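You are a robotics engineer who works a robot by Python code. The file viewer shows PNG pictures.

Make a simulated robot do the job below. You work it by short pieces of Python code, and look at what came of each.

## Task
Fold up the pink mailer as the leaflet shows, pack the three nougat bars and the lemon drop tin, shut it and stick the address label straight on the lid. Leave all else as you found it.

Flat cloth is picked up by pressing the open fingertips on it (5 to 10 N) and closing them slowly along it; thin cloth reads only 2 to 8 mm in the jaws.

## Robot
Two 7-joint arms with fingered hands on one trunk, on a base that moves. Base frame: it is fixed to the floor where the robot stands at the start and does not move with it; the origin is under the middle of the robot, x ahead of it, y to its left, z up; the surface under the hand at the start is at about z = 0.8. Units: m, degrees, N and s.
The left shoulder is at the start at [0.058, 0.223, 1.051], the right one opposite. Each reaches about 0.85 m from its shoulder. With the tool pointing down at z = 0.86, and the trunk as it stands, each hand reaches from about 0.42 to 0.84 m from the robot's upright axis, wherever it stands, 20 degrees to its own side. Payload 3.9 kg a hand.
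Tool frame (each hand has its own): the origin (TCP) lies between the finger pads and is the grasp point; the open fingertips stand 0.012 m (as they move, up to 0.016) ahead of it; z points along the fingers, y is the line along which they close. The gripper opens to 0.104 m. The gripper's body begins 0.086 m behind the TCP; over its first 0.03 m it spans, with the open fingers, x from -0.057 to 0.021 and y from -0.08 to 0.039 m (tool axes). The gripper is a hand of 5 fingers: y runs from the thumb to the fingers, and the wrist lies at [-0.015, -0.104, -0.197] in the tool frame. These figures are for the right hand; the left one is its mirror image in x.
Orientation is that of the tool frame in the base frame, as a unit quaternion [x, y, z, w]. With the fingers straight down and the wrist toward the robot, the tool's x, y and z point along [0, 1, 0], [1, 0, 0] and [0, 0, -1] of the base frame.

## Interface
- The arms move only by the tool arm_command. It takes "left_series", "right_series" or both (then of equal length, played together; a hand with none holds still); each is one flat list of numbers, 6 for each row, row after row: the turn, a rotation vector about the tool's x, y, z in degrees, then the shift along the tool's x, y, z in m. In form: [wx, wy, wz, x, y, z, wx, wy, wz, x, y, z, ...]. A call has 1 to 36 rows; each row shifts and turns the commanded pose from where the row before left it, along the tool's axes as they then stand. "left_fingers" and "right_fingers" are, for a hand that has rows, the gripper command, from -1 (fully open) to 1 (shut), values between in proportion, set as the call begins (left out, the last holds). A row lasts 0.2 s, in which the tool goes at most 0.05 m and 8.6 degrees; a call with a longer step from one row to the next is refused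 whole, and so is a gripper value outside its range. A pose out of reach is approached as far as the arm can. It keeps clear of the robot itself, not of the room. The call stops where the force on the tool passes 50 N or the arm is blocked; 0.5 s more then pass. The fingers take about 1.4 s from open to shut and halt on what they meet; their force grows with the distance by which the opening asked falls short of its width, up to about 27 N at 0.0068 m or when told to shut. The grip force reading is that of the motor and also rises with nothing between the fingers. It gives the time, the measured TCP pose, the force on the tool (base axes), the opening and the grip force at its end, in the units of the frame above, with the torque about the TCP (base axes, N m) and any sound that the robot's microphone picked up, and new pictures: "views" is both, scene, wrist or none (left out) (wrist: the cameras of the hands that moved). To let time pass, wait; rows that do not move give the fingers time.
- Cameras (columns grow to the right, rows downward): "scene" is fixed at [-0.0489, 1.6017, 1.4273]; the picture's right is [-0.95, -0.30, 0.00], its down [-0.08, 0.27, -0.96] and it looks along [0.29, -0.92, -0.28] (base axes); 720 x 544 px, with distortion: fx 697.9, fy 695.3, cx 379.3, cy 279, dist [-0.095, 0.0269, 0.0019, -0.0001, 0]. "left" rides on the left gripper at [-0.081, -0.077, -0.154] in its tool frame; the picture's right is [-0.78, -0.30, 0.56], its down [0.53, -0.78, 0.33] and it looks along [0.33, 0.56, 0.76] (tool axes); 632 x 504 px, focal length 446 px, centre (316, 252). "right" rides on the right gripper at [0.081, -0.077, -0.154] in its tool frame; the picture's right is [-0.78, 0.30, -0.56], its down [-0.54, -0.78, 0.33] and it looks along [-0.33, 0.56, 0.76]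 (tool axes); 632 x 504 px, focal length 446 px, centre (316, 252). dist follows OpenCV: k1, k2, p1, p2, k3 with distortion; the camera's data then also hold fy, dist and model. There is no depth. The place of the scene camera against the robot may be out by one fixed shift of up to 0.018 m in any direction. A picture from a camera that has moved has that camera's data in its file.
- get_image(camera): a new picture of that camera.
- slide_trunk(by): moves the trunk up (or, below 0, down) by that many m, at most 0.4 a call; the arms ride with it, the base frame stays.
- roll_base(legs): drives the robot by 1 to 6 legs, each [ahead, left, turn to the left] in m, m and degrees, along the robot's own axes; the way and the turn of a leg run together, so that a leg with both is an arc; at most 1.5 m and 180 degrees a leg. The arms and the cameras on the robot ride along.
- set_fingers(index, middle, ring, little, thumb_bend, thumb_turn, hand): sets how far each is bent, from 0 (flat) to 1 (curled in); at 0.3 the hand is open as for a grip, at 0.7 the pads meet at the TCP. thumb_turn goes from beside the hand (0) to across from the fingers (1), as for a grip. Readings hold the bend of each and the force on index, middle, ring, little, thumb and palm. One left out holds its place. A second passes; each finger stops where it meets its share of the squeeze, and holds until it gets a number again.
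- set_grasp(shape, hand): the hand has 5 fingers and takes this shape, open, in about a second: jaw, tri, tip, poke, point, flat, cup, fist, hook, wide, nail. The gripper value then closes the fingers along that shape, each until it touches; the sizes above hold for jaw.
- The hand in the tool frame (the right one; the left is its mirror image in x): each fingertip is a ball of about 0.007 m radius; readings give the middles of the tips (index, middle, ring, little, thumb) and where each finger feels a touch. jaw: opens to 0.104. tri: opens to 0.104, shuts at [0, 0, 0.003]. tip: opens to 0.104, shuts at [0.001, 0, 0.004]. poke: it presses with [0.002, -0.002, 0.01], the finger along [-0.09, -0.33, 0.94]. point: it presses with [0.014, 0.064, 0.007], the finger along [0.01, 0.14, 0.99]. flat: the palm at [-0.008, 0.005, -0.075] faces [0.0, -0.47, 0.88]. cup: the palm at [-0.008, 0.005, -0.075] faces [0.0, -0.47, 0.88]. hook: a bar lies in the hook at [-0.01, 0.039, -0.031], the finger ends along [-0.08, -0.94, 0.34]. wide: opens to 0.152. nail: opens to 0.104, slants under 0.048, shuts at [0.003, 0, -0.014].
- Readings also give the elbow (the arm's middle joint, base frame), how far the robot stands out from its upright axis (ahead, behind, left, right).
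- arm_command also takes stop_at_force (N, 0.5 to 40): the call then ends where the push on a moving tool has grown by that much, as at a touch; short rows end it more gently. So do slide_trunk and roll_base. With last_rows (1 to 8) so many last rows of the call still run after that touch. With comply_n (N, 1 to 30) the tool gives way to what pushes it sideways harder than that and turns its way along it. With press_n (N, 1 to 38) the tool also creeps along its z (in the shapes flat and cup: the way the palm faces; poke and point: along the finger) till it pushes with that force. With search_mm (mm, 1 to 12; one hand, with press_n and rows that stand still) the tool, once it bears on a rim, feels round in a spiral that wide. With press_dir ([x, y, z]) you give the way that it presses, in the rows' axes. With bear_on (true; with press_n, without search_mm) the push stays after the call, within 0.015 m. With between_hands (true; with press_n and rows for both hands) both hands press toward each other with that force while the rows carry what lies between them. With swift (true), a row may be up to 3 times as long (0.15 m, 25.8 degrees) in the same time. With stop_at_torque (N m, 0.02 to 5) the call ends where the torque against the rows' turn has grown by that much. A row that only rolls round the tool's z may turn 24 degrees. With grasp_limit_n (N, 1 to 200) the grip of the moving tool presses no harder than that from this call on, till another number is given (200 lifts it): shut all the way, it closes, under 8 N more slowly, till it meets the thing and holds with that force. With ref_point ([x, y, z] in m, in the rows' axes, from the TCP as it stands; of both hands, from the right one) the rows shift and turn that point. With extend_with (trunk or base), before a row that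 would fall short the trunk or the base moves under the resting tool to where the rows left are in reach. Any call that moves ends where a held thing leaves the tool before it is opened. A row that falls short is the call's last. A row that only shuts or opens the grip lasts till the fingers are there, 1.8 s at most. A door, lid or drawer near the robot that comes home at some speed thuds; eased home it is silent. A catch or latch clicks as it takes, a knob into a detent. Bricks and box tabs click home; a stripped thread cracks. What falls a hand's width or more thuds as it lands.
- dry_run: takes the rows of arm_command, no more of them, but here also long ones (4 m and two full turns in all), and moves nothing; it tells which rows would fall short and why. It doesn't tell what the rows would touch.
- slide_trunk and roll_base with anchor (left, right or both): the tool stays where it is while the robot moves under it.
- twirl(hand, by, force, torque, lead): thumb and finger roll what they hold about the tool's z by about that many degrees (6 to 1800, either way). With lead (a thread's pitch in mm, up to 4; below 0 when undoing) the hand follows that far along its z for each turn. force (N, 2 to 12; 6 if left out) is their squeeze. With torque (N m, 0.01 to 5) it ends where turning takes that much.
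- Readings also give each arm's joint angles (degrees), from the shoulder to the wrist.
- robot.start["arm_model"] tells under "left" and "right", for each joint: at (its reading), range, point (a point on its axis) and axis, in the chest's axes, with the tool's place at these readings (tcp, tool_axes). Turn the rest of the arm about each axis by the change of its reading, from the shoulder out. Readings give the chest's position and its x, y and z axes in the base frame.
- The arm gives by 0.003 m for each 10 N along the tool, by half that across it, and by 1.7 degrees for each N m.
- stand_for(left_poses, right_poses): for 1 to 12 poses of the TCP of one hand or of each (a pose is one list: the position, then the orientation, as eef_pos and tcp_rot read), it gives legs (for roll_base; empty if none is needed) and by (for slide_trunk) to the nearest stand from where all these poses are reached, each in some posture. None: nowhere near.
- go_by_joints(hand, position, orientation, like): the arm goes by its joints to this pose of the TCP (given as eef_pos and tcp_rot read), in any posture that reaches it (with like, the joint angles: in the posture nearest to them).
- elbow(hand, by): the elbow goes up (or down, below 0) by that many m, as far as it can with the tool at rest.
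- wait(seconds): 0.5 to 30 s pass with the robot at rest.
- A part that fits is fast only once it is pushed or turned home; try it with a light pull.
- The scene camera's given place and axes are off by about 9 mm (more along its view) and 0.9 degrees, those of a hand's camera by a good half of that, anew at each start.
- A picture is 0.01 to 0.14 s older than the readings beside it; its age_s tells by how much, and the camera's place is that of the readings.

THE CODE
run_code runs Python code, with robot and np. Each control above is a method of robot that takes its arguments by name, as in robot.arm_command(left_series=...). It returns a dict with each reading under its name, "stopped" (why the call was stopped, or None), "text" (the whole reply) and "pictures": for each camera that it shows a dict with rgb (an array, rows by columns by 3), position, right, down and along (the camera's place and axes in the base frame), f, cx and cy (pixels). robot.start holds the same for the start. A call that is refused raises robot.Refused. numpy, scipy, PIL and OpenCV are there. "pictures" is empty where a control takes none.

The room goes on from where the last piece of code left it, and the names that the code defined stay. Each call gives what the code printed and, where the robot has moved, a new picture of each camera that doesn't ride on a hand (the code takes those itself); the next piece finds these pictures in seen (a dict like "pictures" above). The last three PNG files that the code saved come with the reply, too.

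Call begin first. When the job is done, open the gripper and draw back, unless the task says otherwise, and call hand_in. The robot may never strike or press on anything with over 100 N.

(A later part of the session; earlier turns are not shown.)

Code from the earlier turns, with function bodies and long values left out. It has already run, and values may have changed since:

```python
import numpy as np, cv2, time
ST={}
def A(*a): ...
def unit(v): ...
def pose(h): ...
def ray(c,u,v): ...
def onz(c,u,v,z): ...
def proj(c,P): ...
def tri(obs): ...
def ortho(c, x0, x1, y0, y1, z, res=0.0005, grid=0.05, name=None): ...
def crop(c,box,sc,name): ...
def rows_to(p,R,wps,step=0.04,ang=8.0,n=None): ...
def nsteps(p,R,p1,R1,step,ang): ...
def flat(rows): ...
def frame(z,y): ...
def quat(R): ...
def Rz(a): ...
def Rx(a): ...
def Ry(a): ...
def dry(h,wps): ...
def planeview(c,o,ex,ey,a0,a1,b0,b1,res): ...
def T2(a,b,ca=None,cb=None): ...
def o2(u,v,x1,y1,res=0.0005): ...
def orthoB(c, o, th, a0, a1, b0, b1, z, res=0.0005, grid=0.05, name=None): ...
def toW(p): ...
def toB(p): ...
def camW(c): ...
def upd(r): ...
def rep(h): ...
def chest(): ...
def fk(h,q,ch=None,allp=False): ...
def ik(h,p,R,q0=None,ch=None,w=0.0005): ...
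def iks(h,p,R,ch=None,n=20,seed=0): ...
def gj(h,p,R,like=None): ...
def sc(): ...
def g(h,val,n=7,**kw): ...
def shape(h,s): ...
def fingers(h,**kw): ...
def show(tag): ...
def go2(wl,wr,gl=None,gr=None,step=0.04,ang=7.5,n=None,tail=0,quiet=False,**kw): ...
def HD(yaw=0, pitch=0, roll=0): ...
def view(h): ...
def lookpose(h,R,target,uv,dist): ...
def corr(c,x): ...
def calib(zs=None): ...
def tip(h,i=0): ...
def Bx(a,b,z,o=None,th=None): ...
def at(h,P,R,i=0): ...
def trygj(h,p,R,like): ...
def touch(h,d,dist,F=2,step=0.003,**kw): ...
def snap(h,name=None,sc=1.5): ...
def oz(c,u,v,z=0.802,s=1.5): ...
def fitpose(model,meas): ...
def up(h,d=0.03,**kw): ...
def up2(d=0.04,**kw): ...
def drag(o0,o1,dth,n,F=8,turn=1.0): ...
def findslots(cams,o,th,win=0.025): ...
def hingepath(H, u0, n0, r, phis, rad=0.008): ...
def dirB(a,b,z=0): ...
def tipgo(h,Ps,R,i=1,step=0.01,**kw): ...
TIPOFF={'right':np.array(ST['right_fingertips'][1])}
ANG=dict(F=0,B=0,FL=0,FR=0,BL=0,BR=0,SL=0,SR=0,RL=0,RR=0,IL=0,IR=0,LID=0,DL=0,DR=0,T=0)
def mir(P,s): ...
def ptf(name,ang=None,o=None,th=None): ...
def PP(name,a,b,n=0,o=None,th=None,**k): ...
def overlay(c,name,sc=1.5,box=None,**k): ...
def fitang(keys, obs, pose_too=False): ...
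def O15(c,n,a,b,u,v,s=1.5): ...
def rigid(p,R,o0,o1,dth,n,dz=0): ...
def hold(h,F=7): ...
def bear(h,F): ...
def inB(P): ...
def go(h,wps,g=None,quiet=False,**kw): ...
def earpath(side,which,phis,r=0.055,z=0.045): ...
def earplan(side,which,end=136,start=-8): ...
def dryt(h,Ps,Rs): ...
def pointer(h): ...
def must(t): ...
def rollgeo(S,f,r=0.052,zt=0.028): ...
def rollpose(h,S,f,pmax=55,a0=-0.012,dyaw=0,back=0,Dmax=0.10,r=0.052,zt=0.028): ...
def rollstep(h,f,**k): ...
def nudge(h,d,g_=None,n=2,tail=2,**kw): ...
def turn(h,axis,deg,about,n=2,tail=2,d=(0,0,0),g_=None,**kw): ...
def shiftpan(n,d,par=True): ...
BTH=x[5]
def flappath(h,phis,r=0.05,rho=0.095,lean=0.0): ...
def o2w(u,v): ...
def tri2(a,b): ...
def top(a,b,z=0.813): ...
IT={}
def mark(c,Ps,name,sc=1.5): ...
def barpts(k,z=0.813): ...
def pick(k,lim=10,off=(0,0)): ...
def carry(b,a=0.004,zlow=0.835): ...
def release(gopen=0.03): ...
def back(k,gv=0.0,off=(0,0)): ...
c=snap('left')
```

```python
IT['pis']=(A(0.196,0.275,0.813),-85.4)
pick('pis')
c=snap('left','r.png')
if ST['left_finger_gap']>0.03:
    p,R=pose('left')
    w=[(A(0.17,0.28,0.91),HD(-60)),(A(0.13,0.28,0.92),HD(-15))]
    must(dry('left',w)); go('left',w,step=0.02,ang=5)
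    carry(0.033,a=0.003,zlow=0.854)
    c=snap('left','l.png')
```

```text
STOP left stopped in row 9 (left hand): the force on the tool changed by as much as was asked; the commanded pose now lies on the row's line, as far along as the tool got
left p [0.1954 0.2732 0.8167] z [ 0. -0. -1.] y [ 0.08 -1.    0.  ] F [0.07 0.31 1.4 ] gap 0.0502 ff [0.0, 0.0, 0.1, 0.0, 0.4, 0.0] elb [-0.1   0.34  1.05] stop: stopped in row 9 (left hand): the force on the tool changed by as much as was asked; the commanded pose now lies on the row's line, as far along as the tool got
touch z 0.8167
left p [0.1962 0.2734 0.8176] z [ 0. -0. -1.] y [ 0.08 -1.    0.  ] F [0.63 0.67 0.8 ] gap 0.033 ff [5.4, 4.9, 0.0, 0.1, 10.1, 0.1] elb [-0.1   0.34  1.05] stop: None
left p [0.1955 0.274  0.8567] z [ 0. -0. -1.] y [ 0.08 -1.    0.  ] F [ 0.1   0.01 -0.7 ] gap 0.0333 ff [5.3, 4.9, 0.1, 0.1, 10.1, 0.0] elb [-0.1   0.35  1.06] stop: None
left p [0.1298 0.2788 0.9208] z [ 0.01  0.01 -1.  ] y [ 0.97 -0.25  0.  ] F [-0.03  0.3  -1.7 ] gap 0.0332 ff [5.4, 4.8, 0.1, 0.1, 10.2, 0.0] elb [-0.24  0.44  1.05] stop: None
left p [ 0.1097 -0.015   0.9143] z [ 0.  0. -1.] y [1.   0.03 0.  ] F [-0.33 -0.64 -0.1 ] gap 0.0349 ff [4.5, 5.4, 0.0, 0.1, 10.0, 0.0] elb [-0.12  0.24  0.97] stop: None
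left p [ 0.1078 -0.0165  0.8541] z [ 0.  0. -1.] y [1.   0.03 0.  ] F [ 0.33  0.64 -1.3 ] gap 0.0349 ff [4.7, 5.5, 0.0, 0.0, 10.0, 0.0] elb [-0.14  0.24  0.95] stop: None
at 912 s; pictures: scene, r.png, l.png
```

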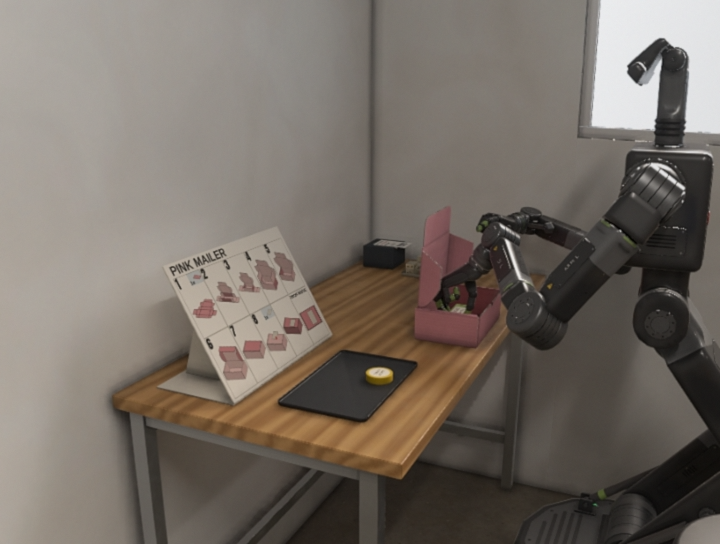

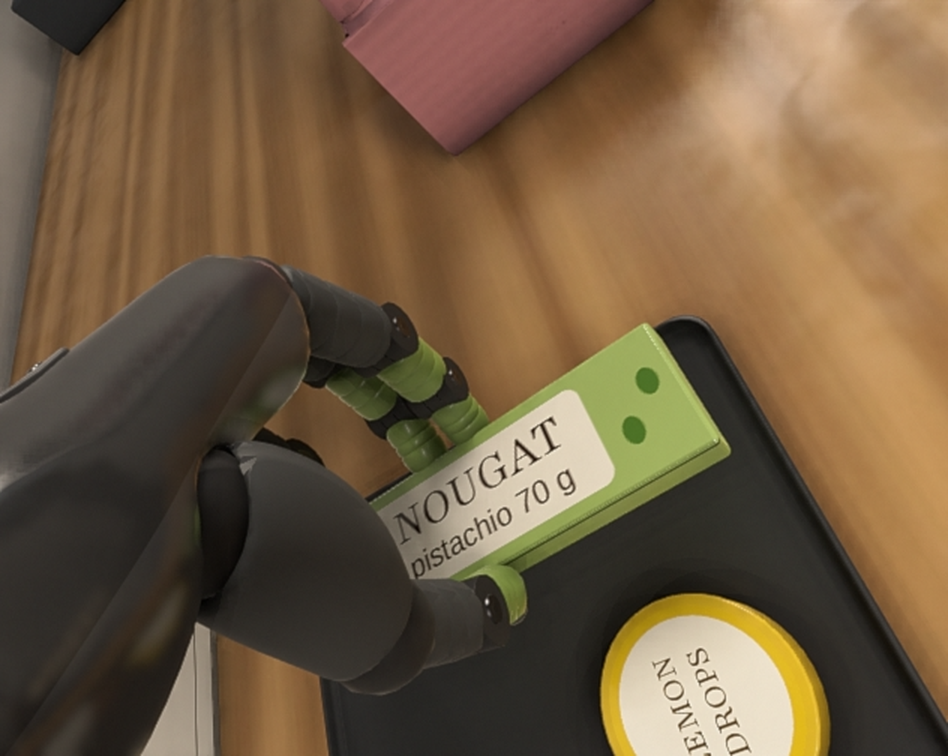

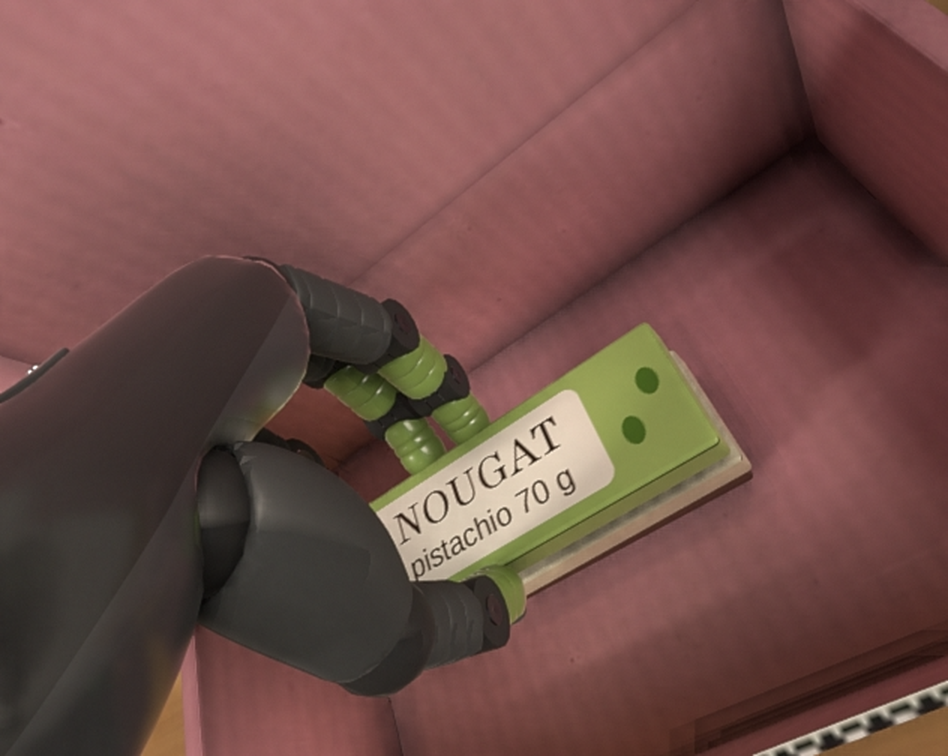

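```python
release()
c=snap('left','r.png')
IT['tin']=(A(0.163,0.3375,0.817),-40)
back('tin',-0.38)
c=snap('left'); mark(c,barpts('tin'),'o0.png')
pick('tin')
c=snap('left','l.png')
```

```text
STOP left stopped in row 9 (left hand): the force on the tool changed by as much as was asked; the commanded pose now lies on the row's line, as far along as the tool got
left p [ 0.1087 -0.0154  0.8404] z [ 0.  0. -1.] y [1.   0.03 0.  ] F [ 0.07 -0.6  -0.1 ] gap 0.0341 ff [4.7, 5.2, 0.0, 0.0, 10.1, 0.0] elb [-0.15  0.25  0.95] stop: stopped in row 9 (left hand): the force on the tool changed by as much as was asked; the commanded pose now lies on the row's line, as far along as the tool got
left p [ 0.1088 -0.0156  0.8404] z [ 0.  0. -1.] y [1.   0.03 0.  ] F [ 0.11 -0.99  0.  ] gap 0.0503 ff [0.0, 0.1, 0.0, 0.1, 0.0, 0.1] elb [-0.15  0.25  0.95] stop: None
left p [ 0.1048 -0.0156  0.9106] z [ 0. -0. -1.] y [1.   0.03 0.  ] F [0.22 0.73 0.  ] gap 0.0503 ff [0.1, 0.0, 0.0, 0.0, 0.1, 0.1] elb [-0.12  0.24  0.96] stop: None
left p [0.1626 0.3366 0.8498] z [-0.  0. -1.] y [ 0.77 -0.64 -0.01] F [0.78 0.19 0.2 ] gap 0.0724 ff [0.0, 0.1, 0.0, 0.0, 0.1, 0.1] elb [-0.21  0.43  1.04] stop: None
STOP left stopped in row 8 (left hand): the force on the tool changed by as much as was asked; the commanded pose now lies on the row's line, as far along as the tool got
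left p [0.1651 0.3387 0.817 ] z [-0.   -0.01 -1.  ] y [ 0.76 -0.65  0.  ] F [-0.73 -0.68  0.4 ] gap 0.0726 ff [0.0, 0.6, 0.0, 0.0, 0.0, 0.0] elb [-0.21  0.42  1.02] stop: stopped in row 8 (left hand): the force on the tool changed by as much as was asked; the commanded pose now lies on the row's line, as far along as the tool got
touch z 0.817
left p [0.163  0.3405 0.8175] z [-0.   -0.01 -1.  ] y [ 0.76 -0.65  0.  ] F [-0.76  0.52 -0.5 ] gap 0.0483 ff [4.7, 5.0, 0.0, 0.1, 10.1, 0.0] elb [-0.21  0.42  1.03] stop: None
left p [0.163  0.3391 0.857 ] z [-0.   -0.01 -1.  ] y [ 0.76 -0.65  0.  ] F [-0.28 -0.23  0.1 ] gap 0.0483 ff [4.7, 5.0, 0.0, 0.0, 10.0, 0.0] elb [-0.21  0.42  1.04] stop: None
at 932 s; pictures: scene, r.png, o0.png, l.png
```

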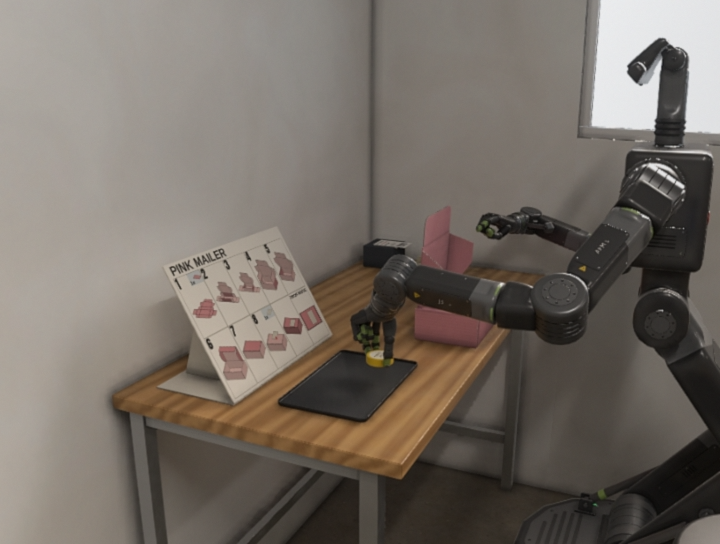

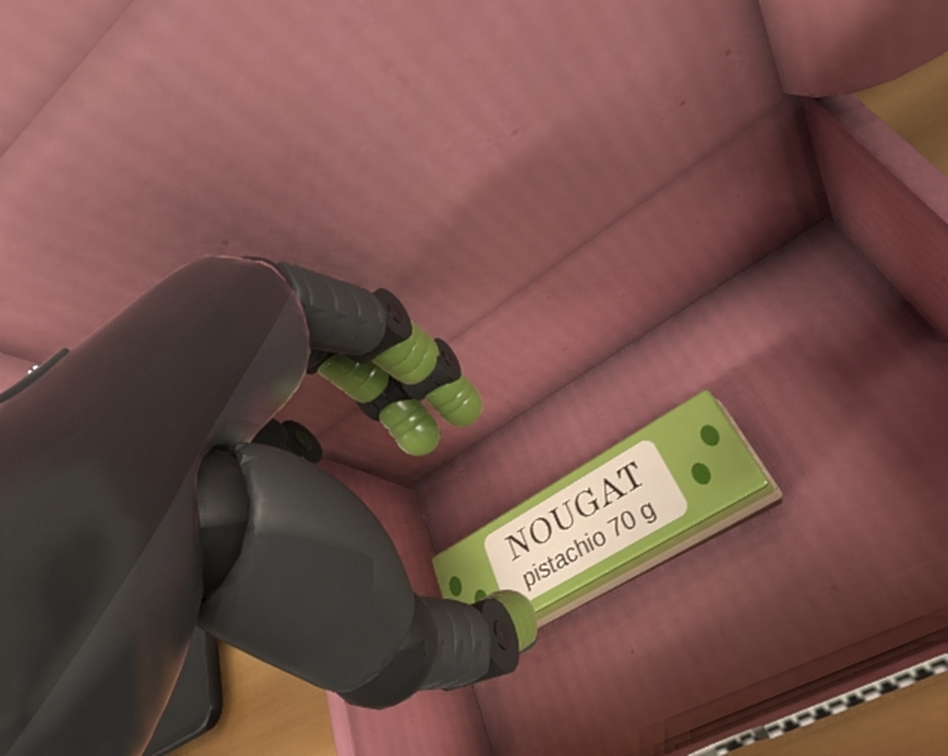

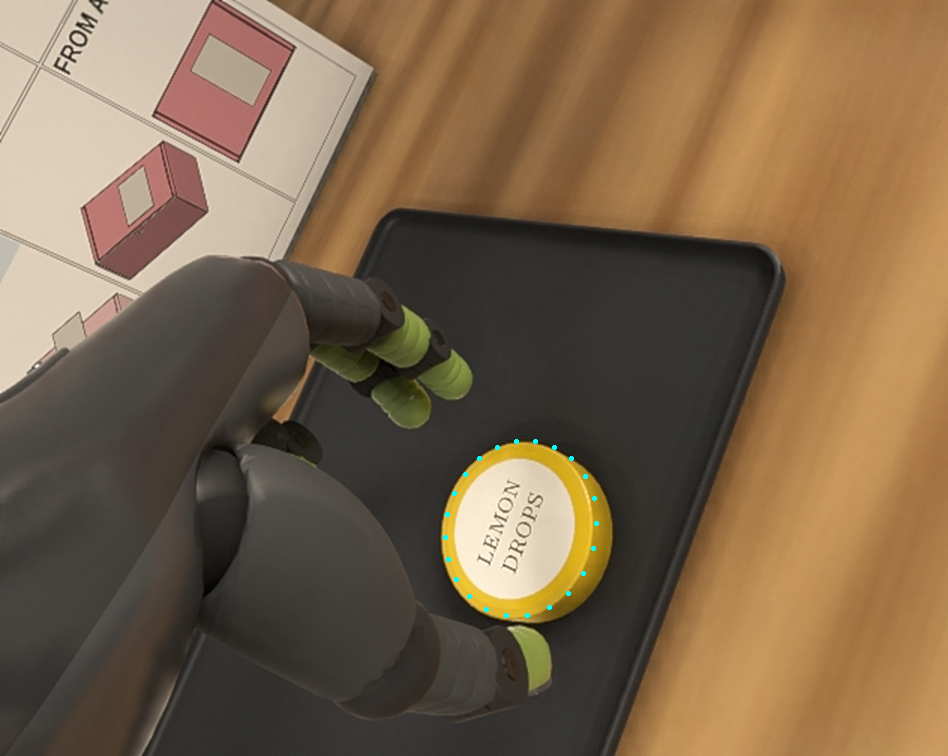

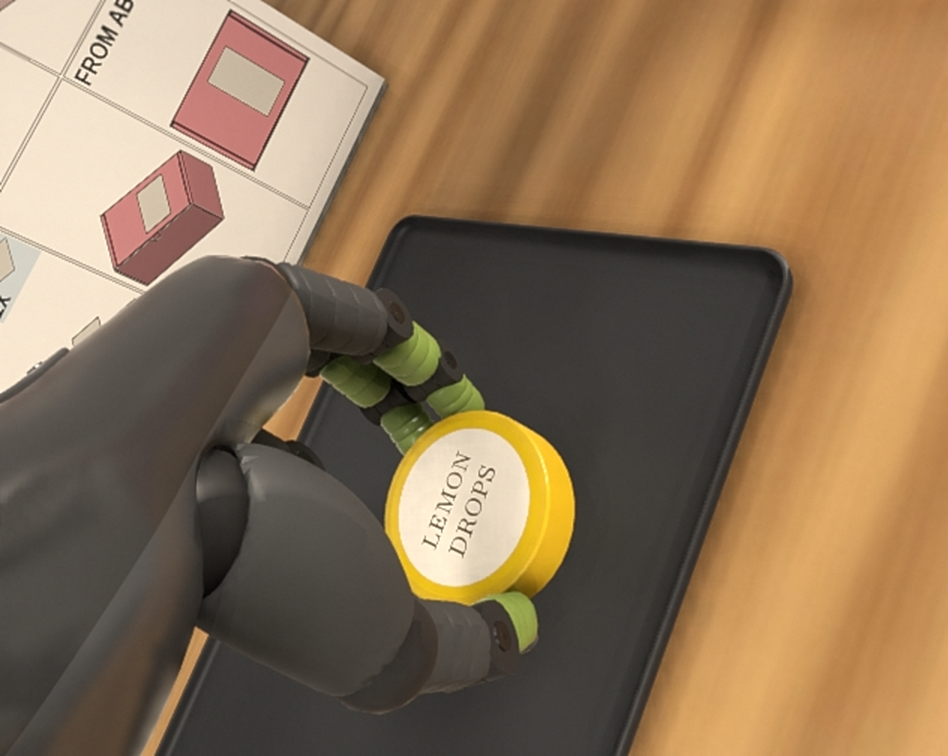

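```python
carry(-0.070,a=0.0,zlow=0.832)
c=snap('left','r.png')
```

```text
left p [ 0.1122 -0.1198  0.9159] z [ 0.  0. -1.] y [1.   0.03 0.  ] F [ 0.2   0.02 -0.2 ] gap 0.0483 ff [5.0, 5.3, 0.1, 0.0, 10.0, 0.0] elb [-0.09  0.15  0.98] stop: None
left p [ 0.1086 -0.1162  0.8302] z [ 0.  0. -1.] y [1.   0.03 0.  ] F [ 0.07  0.31 -0.8 ] gap 0.0478 ff [4.7, 4.5, 0.0, 0.1, 9.5, 0.1] elb [-0.12  0.17  0.96] stop: None
at 943 s; pictures: scene, r.png
```

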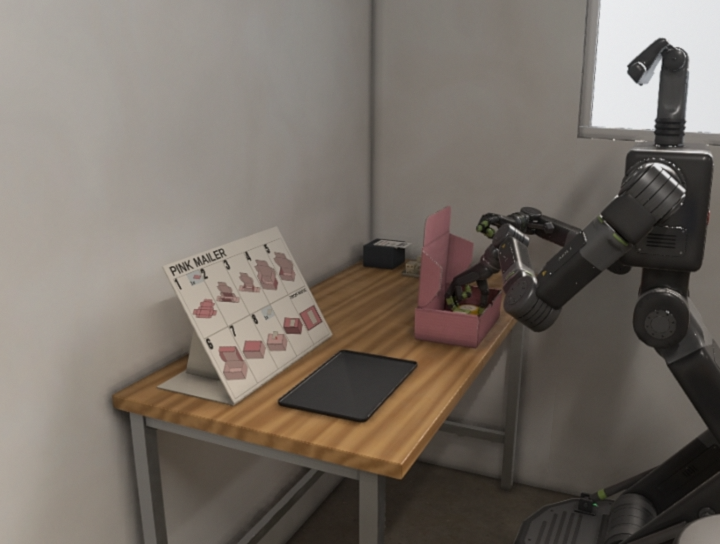

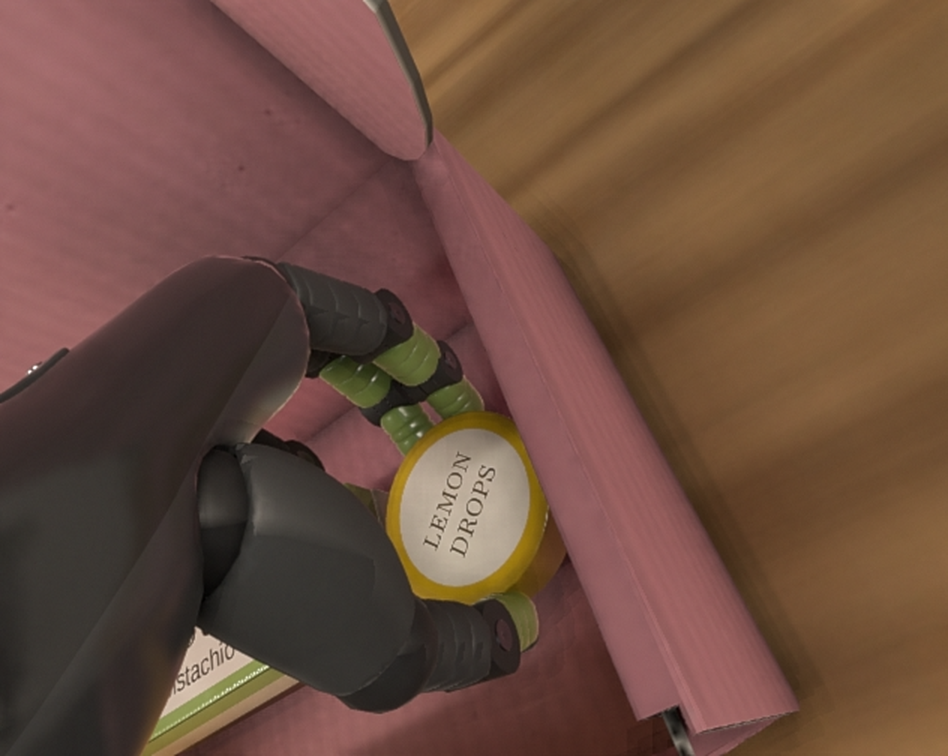

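```python
release(-0.22)
p,R=pose('left')
w=[(Bx(-0.065,-0.05,0.93),R),(Bx(-0.085,0.06,0.95),HD(-15,5))]
must(dry('left',w)); go('left',w,step=0.025,tail=2)
cl=snap('left'); ANG.update(DR=68); overlay(cl,'l.png')
cr=snap('right'); overlay(cr,'r.png')
```

```text
STOP left stopped in row 10 (left hand): the force on the tool changed by as much as was asked; the commanded pose now lies on the row's line, as far along as the tool got
left p [ 0.1091 -0.1181  0.8158] z [ 0. -0. -1.] y [1.   0.03 0.  ] F [ 0.72 -0.12  0.5 ] gap 0.0478 ff [4.9, 4.9, 0.1, 0.0, 9.8, 0.0] elb [-0.12  0.17  0.96] stop: stopped in row 10 (left hand): the force on the tool changed by as much as was asked; the commanded pose now lies on the row's line, as far along as the tool got
left p [ 0.1082 -0.1182  0.8149] z [ 0. -0. -1.] y [1.   0.03 0.  ] F [ 0.53 -0.24 -0.6 ] gap 0.0634 ff [0.0, 0.1, 0.1, 0.1, 0.1, 0.1] elb [-0.12  0.17  0.96] stop: None
left p [ 0.1036 -0.1171  0.9105] z [ 0. -0. -1.] y [1.   0.03 0.  ] F [ 0.44 -0.35  0.3 ] gap 0.0634 ff [0.1, 0.0, 0.1, 0.0, 0.1, 0.0] elb [-0.09  0.16  0.98] stop: None
left p [0.02   0.0059 0.9509] z [ 0.08 -0.02 -1.  ] y [ 0.96 -0.26  0.08] F [0.55 0.46 0.  ] gap 0.0634 ff [0.0, 0.1, 0.1, 0.0, 0.0, 0.0] elb [-0.13  0.31  0.99] stop: None
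at 952 s; pictures: scene, l.png, r.png
```

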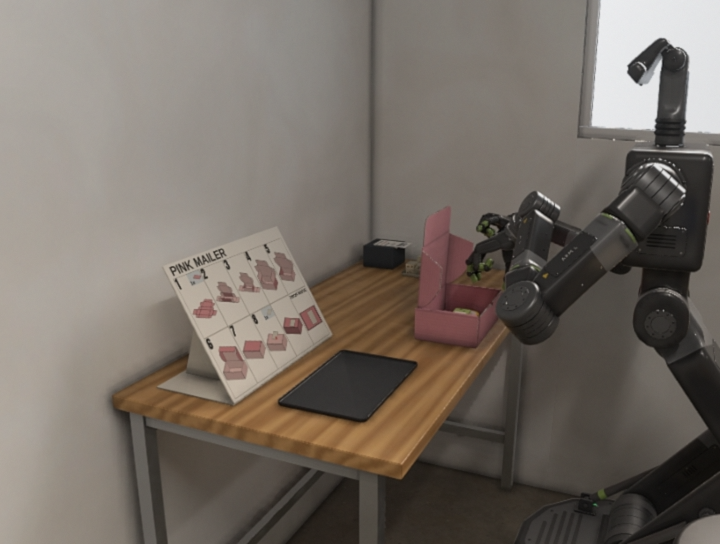

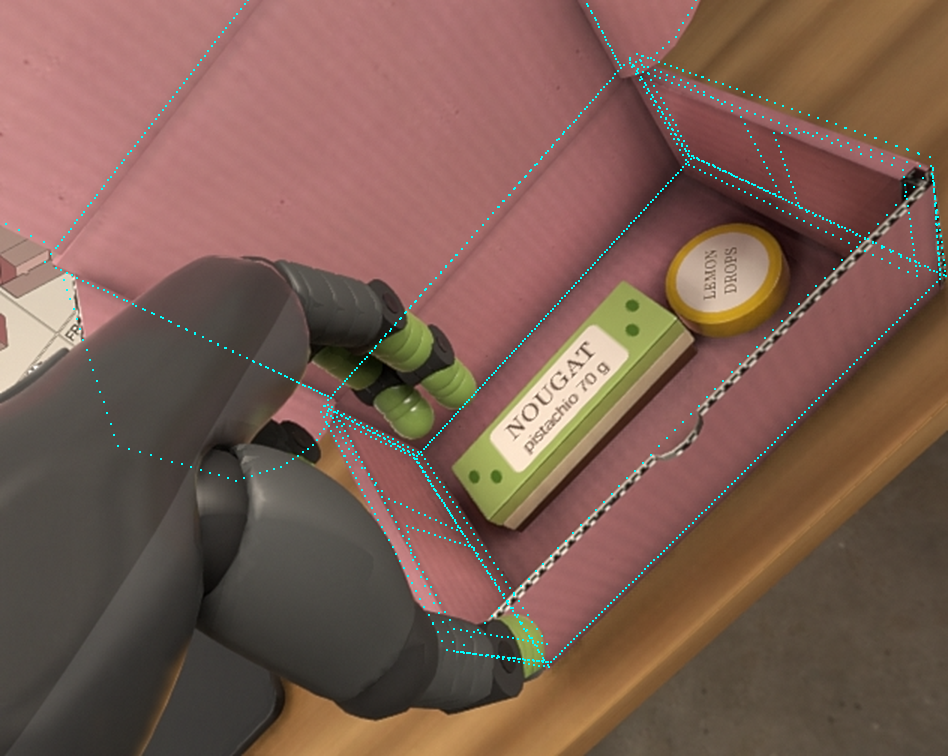

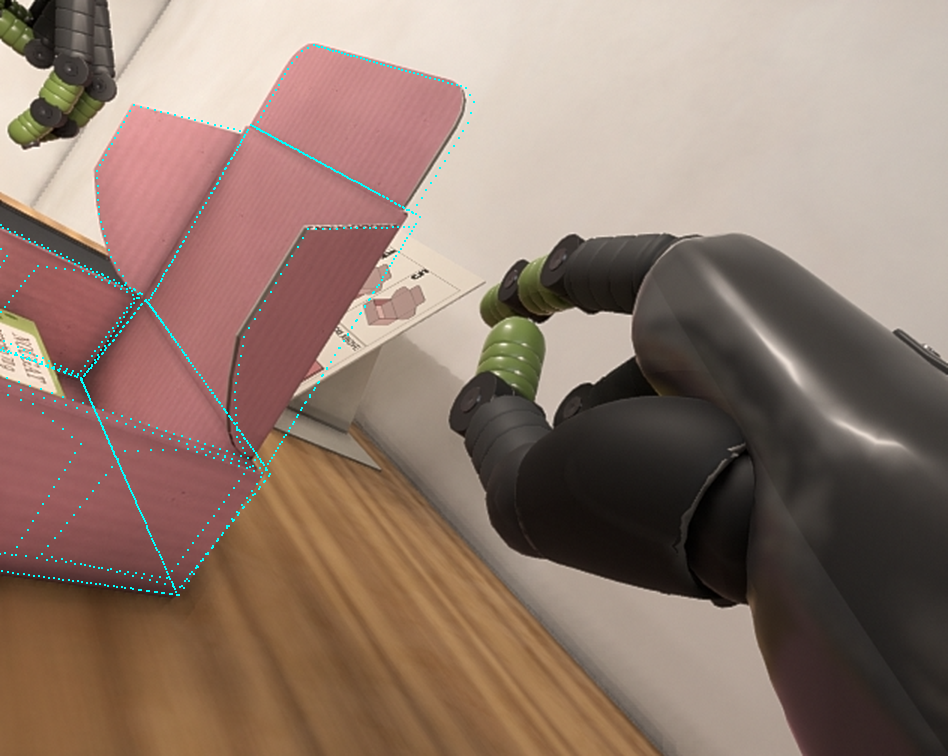

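```python
def frame(z,x):
    z=unit(z); x=unit(np.array(x,float)-z*np.dot(x,z)); return np.column_stack([x,np.cross(z,x),z])
shape('left','point'); upd(robot.wait(seconds=1.0)); TIPOFF['left']=np.array(ST['left_fingertips'][0])
RA=frame(dirB(0.75,-0.66,0.12),A(0,0,-1))
PA=Bx(0.0565,0.01,1.006)
print(TIPOFF, ST['left_joint angles'])
print(dryt('left',[PA+dirB(-0.09,0.03,0),PA],RA))
for s in iks('left',PA-RA@TIPOFF['left'],RA)[:4]: print(s[0].round(0),s[1].round(0),s[2])
print(ik('left',PA-RA@TIPOFF['left'],RA)[:3])
def tuckpath(phis,b=-0.02,r=0.055,lean=7):
    l=np.radians(lean); u0=dirB(-np.sin(l),0,np.cos(l)); n0=dirB(-np.cos(l),0,-np.sin(l))
    return hingepath(Bx(0.082,b,0.877)+0.152*u0,u0,n0,r,phis,rad=0.0085)
for yaw,pit in ((50,20),(50,10),(30,20),(70,25)):
    RB=HD(BTH+yaw,pit); P=tuckpath([-22,0,30,60,100])
    print(yaw,pit,dryt('right',[P[0]+dirB(-0.03,-0.2,0.03),P[0]+A(0,0,0.04)]+P,RB))
    print(ik('right',P[0]+A(0,0,0.04)-RB@TIPOFF['right'],RB)[:3],ik('right',P[-1]-RB@TIPOFF['right'],RB)[:3])
```

```text
{'right': array([0.0142, 0.0629, 0.0003]), 'left': array([-0.014 ,  0.0625,  0.0006])} [40.2, 28.1, -55.7, 136.3, 19.4, -102.0, 54.6]
every row is in reach
28.0 [  8.   5. -50. 106. 106.  49. -13.] [-0.2774  0.1861  0.885 ]
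25.0 [  4.   2. -45. 106. 104.  44. -15.] [-0.2971  0.1677  0.8822]
16.0 [ -3.  -7. -36. 106.  99.  33. -19.] [-0.3358  0.1221  0.8846]
11.0 [ -3.  -6. -37. 107. -81. -33. 161.] [-0.3348  0.1235  0.8843]
(array([  4.2345,   1.9838, -45.505 , 106.5143, -75.9931, -44.6224, 164.8079]), np.float64(2.7811571152559054e-05), np.float64(0.004454793750827278))
50 20 every row is in reach
(array([ 51.3342,  24.3086, -24.1321, 107.147 ,  60.9746, -80.9564,  -4.2516]), np.float64(2.7278311817700773e-06), np.float64(0.0004888831028433128)) (array([ 23.708 ,  12.7245, -10.0397, 123.7265,  47.5121, -87.9415, -15.8319]), np.float64(6.334099245865997e-07), np.float64(0.0003542484034420799))
50 10 every row is in reach
(array([ 58.303 ,  19.64  , -24.9639, 101.848 ,  59.2248, -94.0218,  -3.0865]), np.float64(6.460556823045407e-06), np.float64(0.0013756377338066696)) (array([ 33.6606,  16.6012, -17.4707, 121.0702,  48.3824, -96.1846,  -6.6335]), np.float64(2.7924276506222108e-06), np.float64(0.0006510342641669074))
30 20 every row is in reach
(array([ 56.1953,  29.6439, -38.9517, 119.3692,  42.4572, -81.4147,  28.8686]), np.float64(5.6324656813897844e-06), np.float64(0.0009008476427235092)) (array([ 16.4284,   0.2899, -14.2689, 134.5007,  17.2091, -92.6703,  -5.5997]), np.float64(2.032452599681487e-06), np.float64(0.000553489003853849))
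70 25 every row is in reach
(array([ 53.6009,  21.802 , -20.234 ,  89.4369,  80.8468, -81.6787, -33.2838]), np.float64(1.1403344016517667e-06), np.float64(0.00020690696646886338)) (array([ 30.5737,  22.6368, -14.0032, 107.1523,  75.4959, -79.3972, -35.7992]), np.float64(4.024481310906429e-07), np.float64(0.00022708493111313745))
at 954 s; pictures: scene
```

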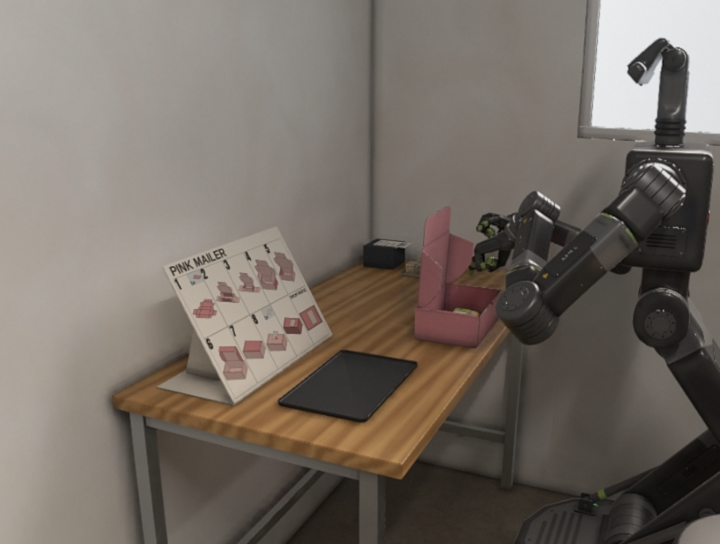

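```python
shape('right','poke'); upd(robot.wait(seconds=1.0)); print(ST['right_fingertips'],ST['right_bend'])
tipgo('left',[PA+dirB(-0.09,0.03,0),PA+dirB(-0.02,0.005,0)],RA,step=0.02,tail=2)
print(ST['left_joint angles'])
cl=snap('left'); overlay(cl,'l.png')
cr=snap('right'); overlay(cr,'r.png')
```

```text
[[0.0031, -0.0026, 0.0015], [-0.0085, -0.0027, -0.0459], [-0.0253, -0.0069, -0.0547], [-0.0363, -0.0081, -0.0608], [0.007, -0.0027, -0.0415]] [0.71, 0.92, 0.95, 0.96, 1.0, 1.0]
left p [ 0.1044 -0.0802  0.992 ] z [ 0.77 -0.63  0.12] y [0.64 0.77 0.  ] F [-0.31  0.07  0.  ] gap 0.096 ff [0.1, 0.0, 0.0, 0.1, 0.0, 0.1] elb [-0.29  0.2   0.89] stop: None
[6.3, 8.5, -52.1, 110.5, -74.2, -52.2, 167.3]
at 962 s; pictures: scene, l.png, r.png
```

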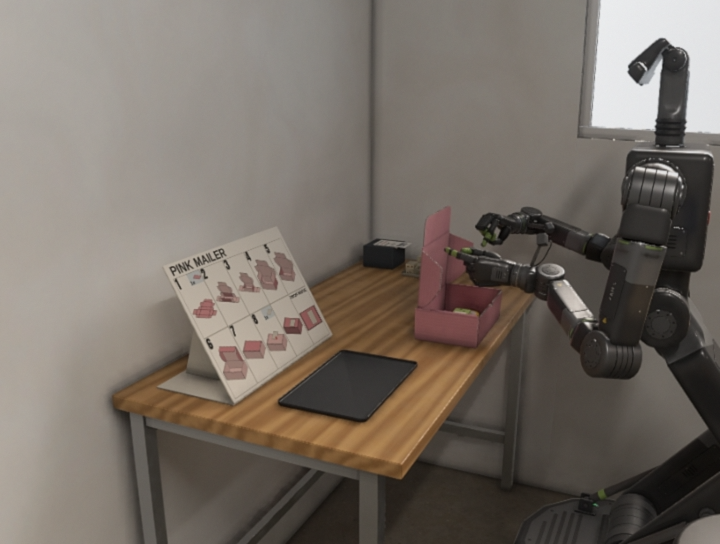

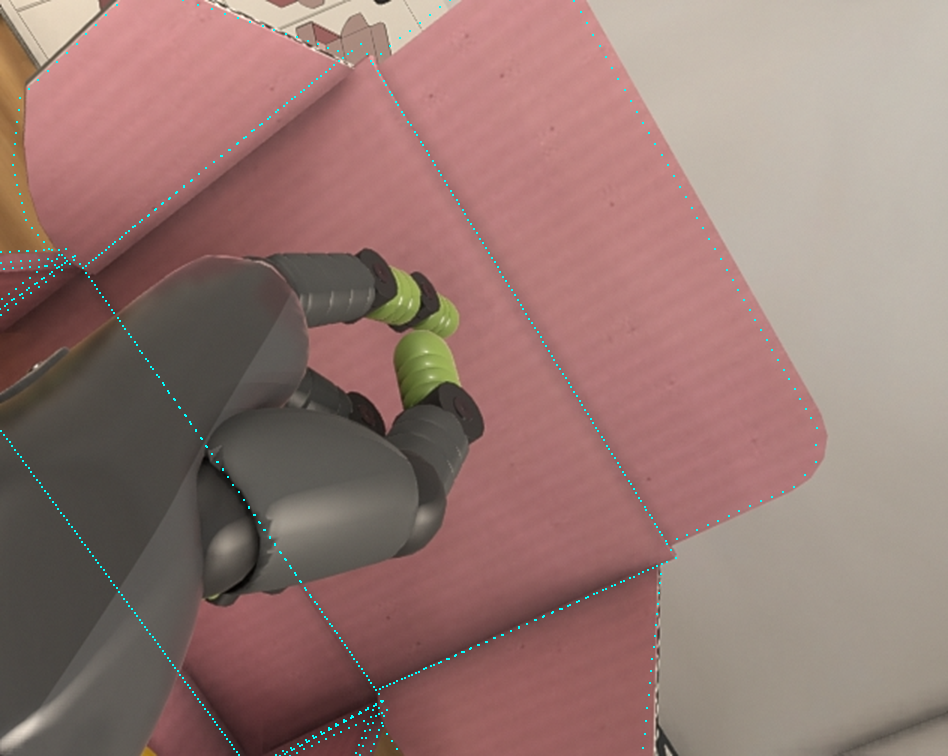

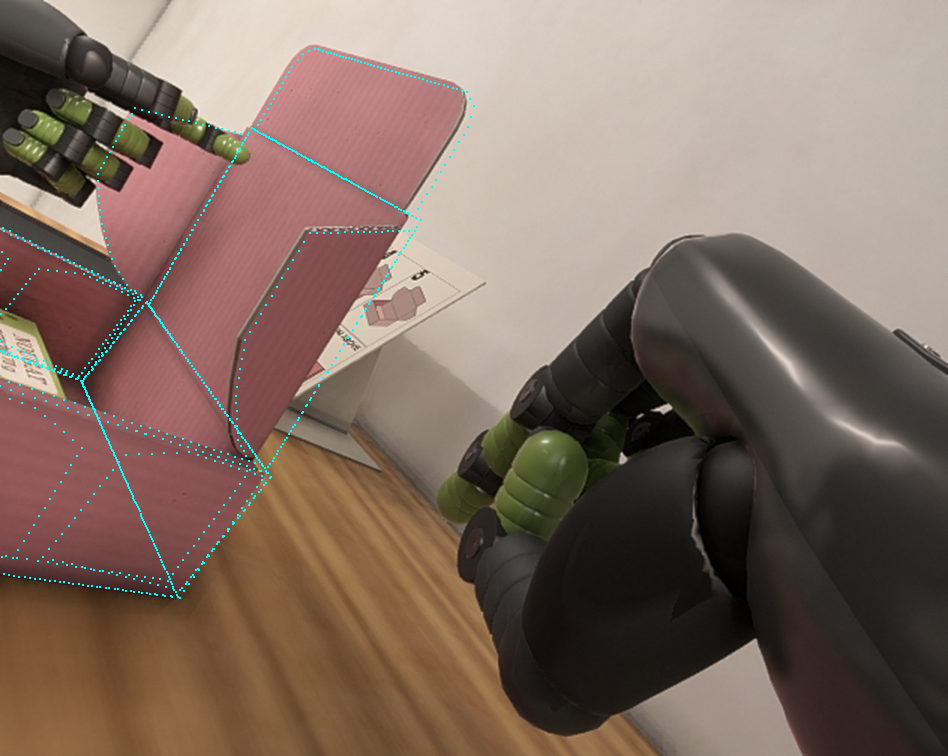

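```python
TIPOFF['right']=np.array(ST['right_fingertips'][0])
PA=Bx(0.0575,0.005,1.006)
tipgo('left',PA,RA,step=0.005,stop_at_force=1.5)
RB=HD(BTH+45,10)
S=Bx(0.084,-0.01,1.085)
path=[Bx(0.03,-0.24,1.06),Bx(0.06,-0.19,1.125),S+A(0,0,0.04),S]
Rs=[HD(BTH+55,35),HD(BTH+48,15),RB,RB]
t=dryt('right',path+tuckpath([0,30,60,100],b=-0.01,r=0.056),Rs+[RB]*4); print(t); must(t)
tipgo('right',path[:3],Rs[:3],step=0.025,tail=2)
print(ST['right_joint angles'])
tipgo('right',S,RB,step=0.005,stop_at_force=1.5)
cl=snap('left'); overlay(cl,'l.png')
cr=snap('right'); overlay(cr,'r.png')
```

```text
left p [ 0.1261 -0.0908  0.9918] z [ 0.76 -0.63  0.12] y [0.64 0.77 0.  ] F [ 0.34 -0.36  0.3 ] gap 0.096 ff [0.0, 0.0, 0.1, 0.0, 0.1, 0.0] elb [-0.26  0.19  0.89] stop: None
every row is in reach
right p [ 0.194  -0.0589  1.1304] z [ 0.12  0.13 -0.98] y [0.67 0.72 0.17] F [-0.8  -0.09  0.3 ] gap 0.0 ff [0.0, 0.1, 0.0, 0.0, 0.1, 0.0] elb [-0.02 -0.36  1.11] stop: None
[70.8, 17.5, -41.2, 94.0, 58.5, -84.9, 9.5]
right p [ 0.1936 -0.0586  1.089 ] z [ 0.12  0.13 -0.98] y [0.68 0.71 0.17] F [-0.29 -0.13 -0.2 ] gap 0.0 ff [0.0, 0.0, 0.0, 0.0, 0.1, 0.1] elb [-0.03 -0.37  1.09] stop: None
at 971 s; pictures: scene, l.png, r.png
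```

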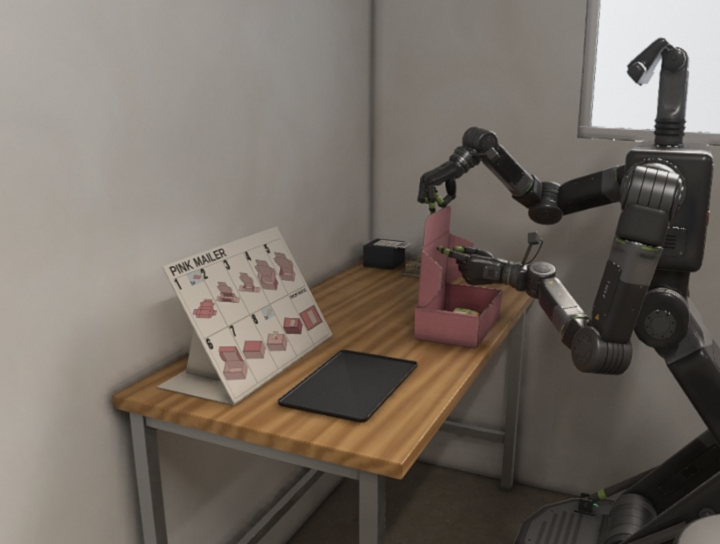

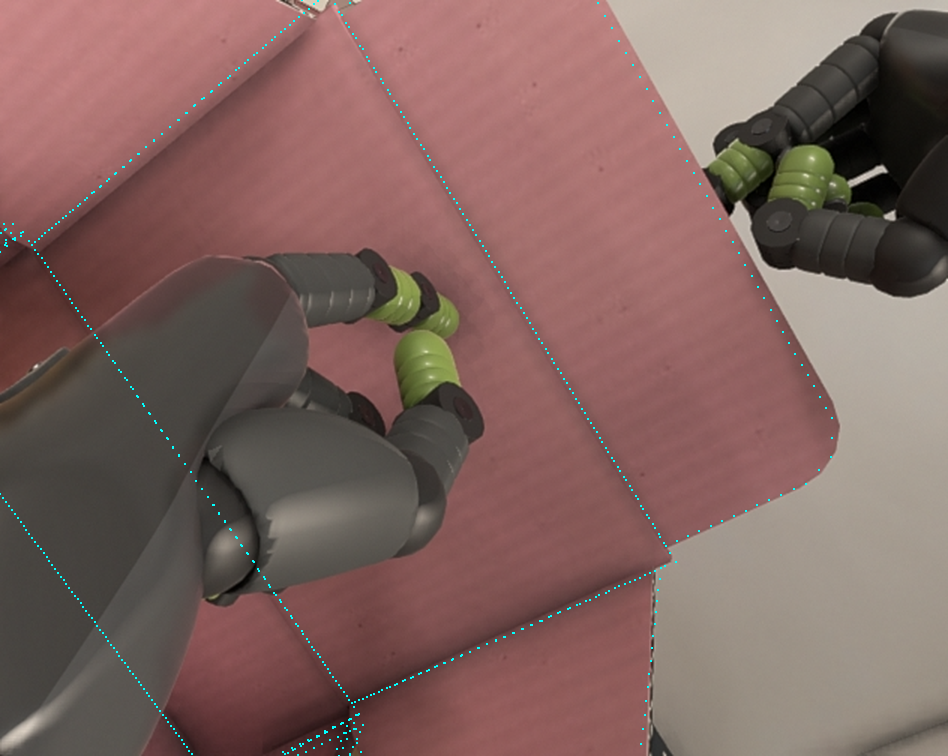

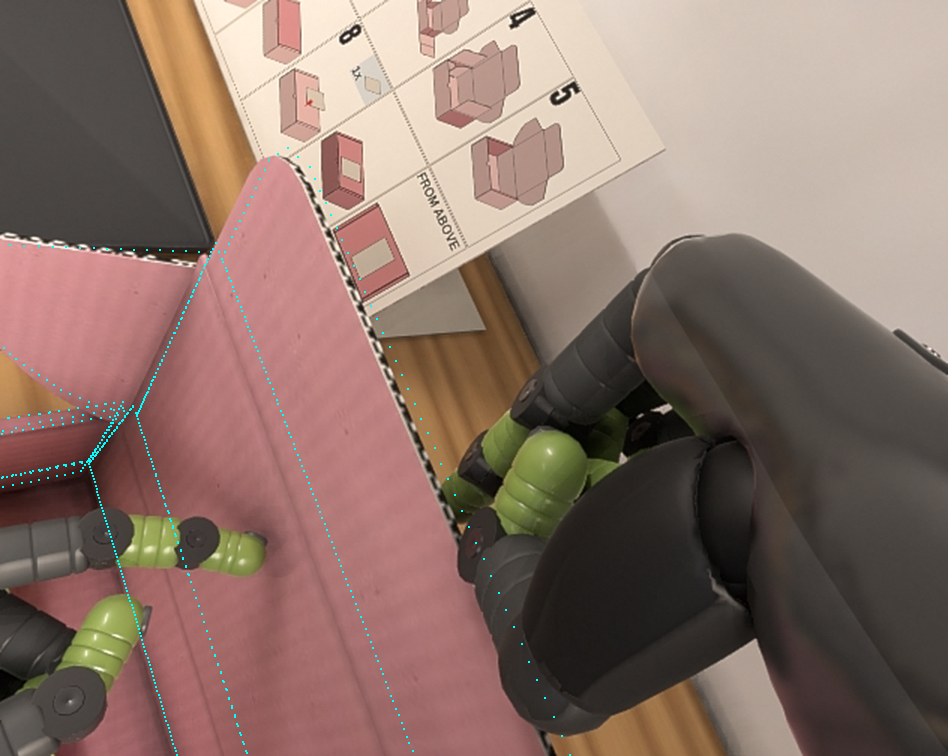

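```python
for ph in (0,15,30,50):
    tipgo('right',tuckpath([ph],b=-0.005,r=0.055),RB,step=0.005,quiet=True)
    print(ph,ST['right_ft_force'],ST['right_finger forces'],ST['left_ft_force'],ST['left_finger forces'],inB(tip('right',0)))
cl=snap('left'); overlay(cl,'l.png',T=50,LID=11.7)
cr=snap('right'); overlay(cr,'r.png',T=50,LID=11.7)
```

```text
0 [ 0.71 -0.93 -0.1 ] [1.1, 0.1, 0.1, 0.0, 0.0, 0.0] [-0.92 -0.81  0.1 ] [1.7, 0.0, 0.0, 0.0, 0.0, 0.0] [ 0.0659 -0.0047  0.2831]
15 [ 2.64 -1.12 -0.5 ] [2.4, 0.0, 0.0, 0.0, 0.0, 0.0] [-2.55  1.23  0.  ] [3.4, 0.1, 0.1, 0.0, 0.0, 0.1] [ 0.053  -0.0043  0.2809]
30 [4.42 0.99 0.6 ] [3.9, 0.0, 0.0, 0.0, 0.0, 0.0] [-4.75 -0.72 -1.9 ] [4.9, 0.1, 0.0, 0.0, 0.0, 0.0] [ 0.0396 -0.0037  0.2761]
50 [5.62 1.93 2.4 ] [5.4, 0.1, 0.1, 0.0, 0.0, 0.0] [-5.65 -2.63 -1.7 ] [5.9, 0.0, 0.1, 0.0, 0.0, 0.0] [ 0.0248 -0.0071  0.2681]
at 976 s; pictures: scene, l.png, r.png
```

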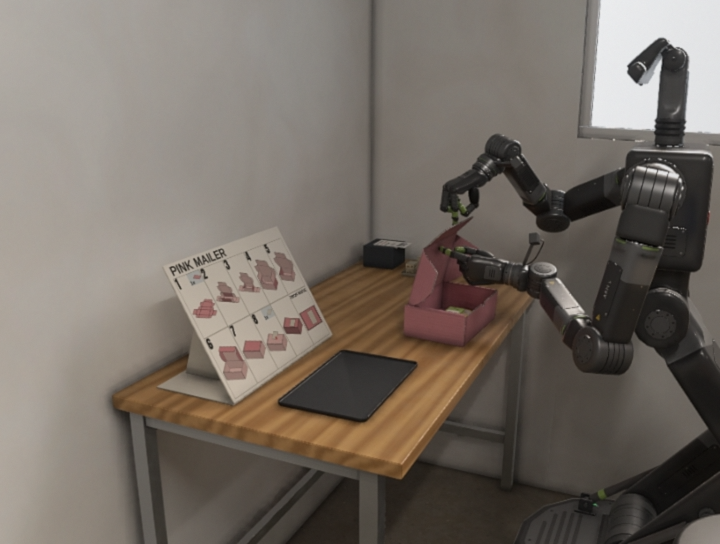

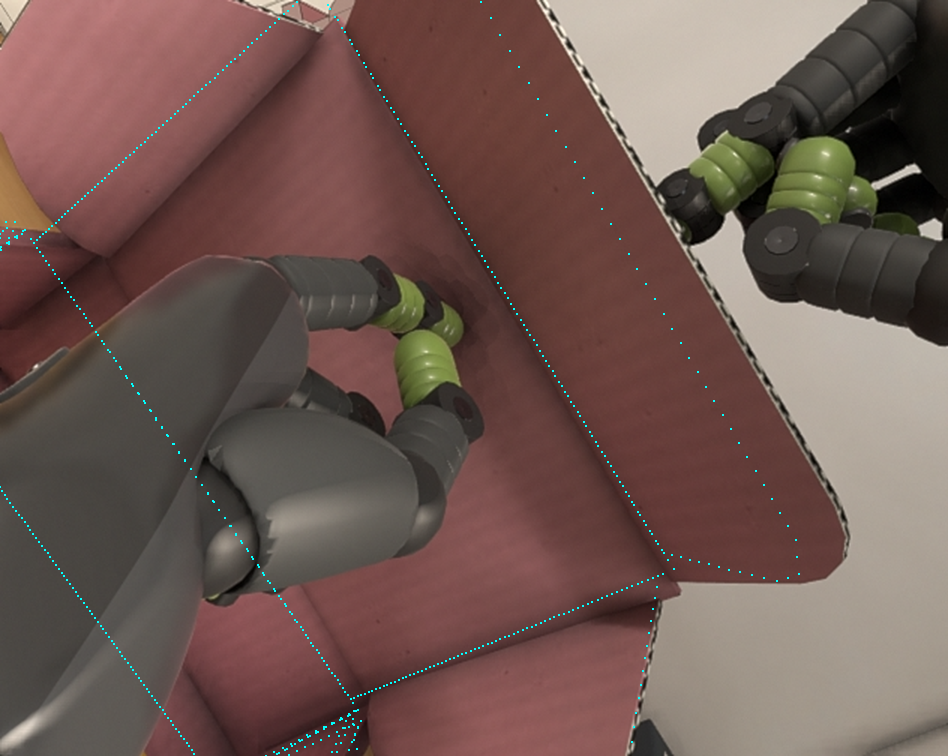

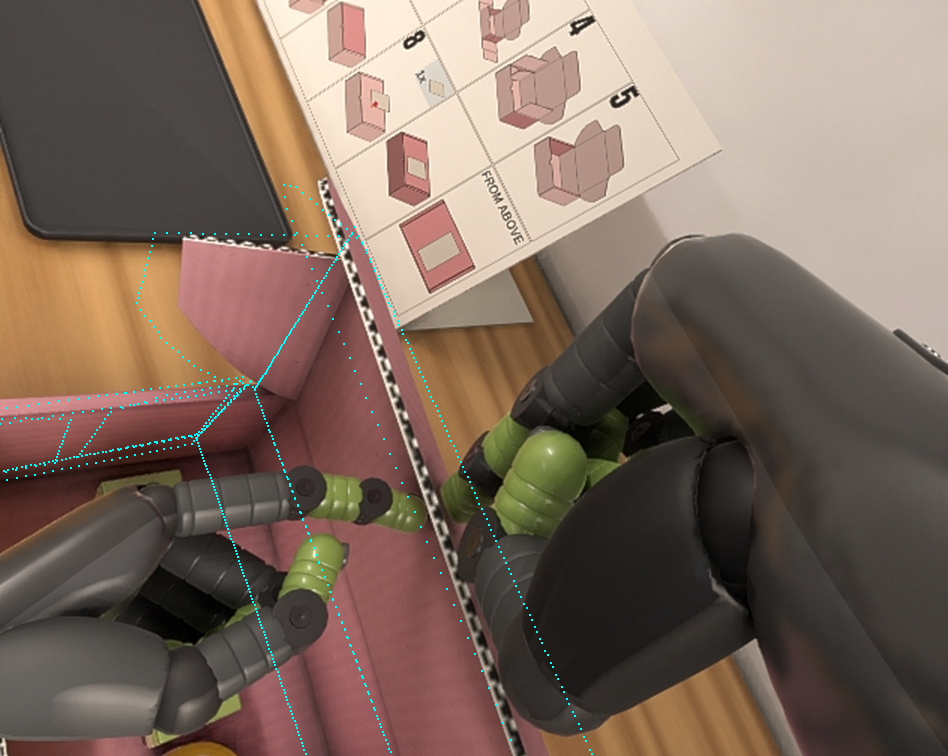

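```python
obs=[O15(cl,'LID',0.305,-0.114,680,592),O15(cl,'T',0.368,-0.102,840,572),O15(cl,'LID',0.153,0.114,105,256),O15(cl,'LID',0.305,0.114,334,20),
     O15(cr,'LID',0.153,0.114,293,399),O15(cr,'DL',0.272,0.183,185,238),O15(cr,'T',0.374,0.09,326,190),O15(cl,'DL',0.299,0.114,322,31)]
x=fitang(['LID','T','DL'],obs,True)
k=dict(LID=x[0],T=x[1],DL=x[2]); o=x[3:5]/1000; th=x[5]
for n,a in (('LID',0.153),('LID',0.305),('T',0.374)): print(inB(PP(n,a,0,0,o,th,**k)))
print(inB(tip('left',0)),inB(tip('right',0)))
s=sc(); crop(s,(380,180,560,370),5,'o0.png')
```

```text
{'LID': np.float64(17.4), 'T': np.float64(34.6), 'DL': np.float64(66.9)} [119.7328 -46.9909  -4.5232] res [ -0.5   8.7  -7.4   1.8 -10.1   2.5  -3.5  -4.    2.9  -0.7   4.8   1.5   7.2   4.2  -3.6  -3. ]
[ 0.0939 -0.0081  0.0767]
[ 0.0604 -0.0044  0.225 ]
[0.01   0.0013 0.2717]
[0.0554 0.0041 0.2035] [ 0.0248 -0.0071  0.2681]
at 976 s; pictures: o0.png
```

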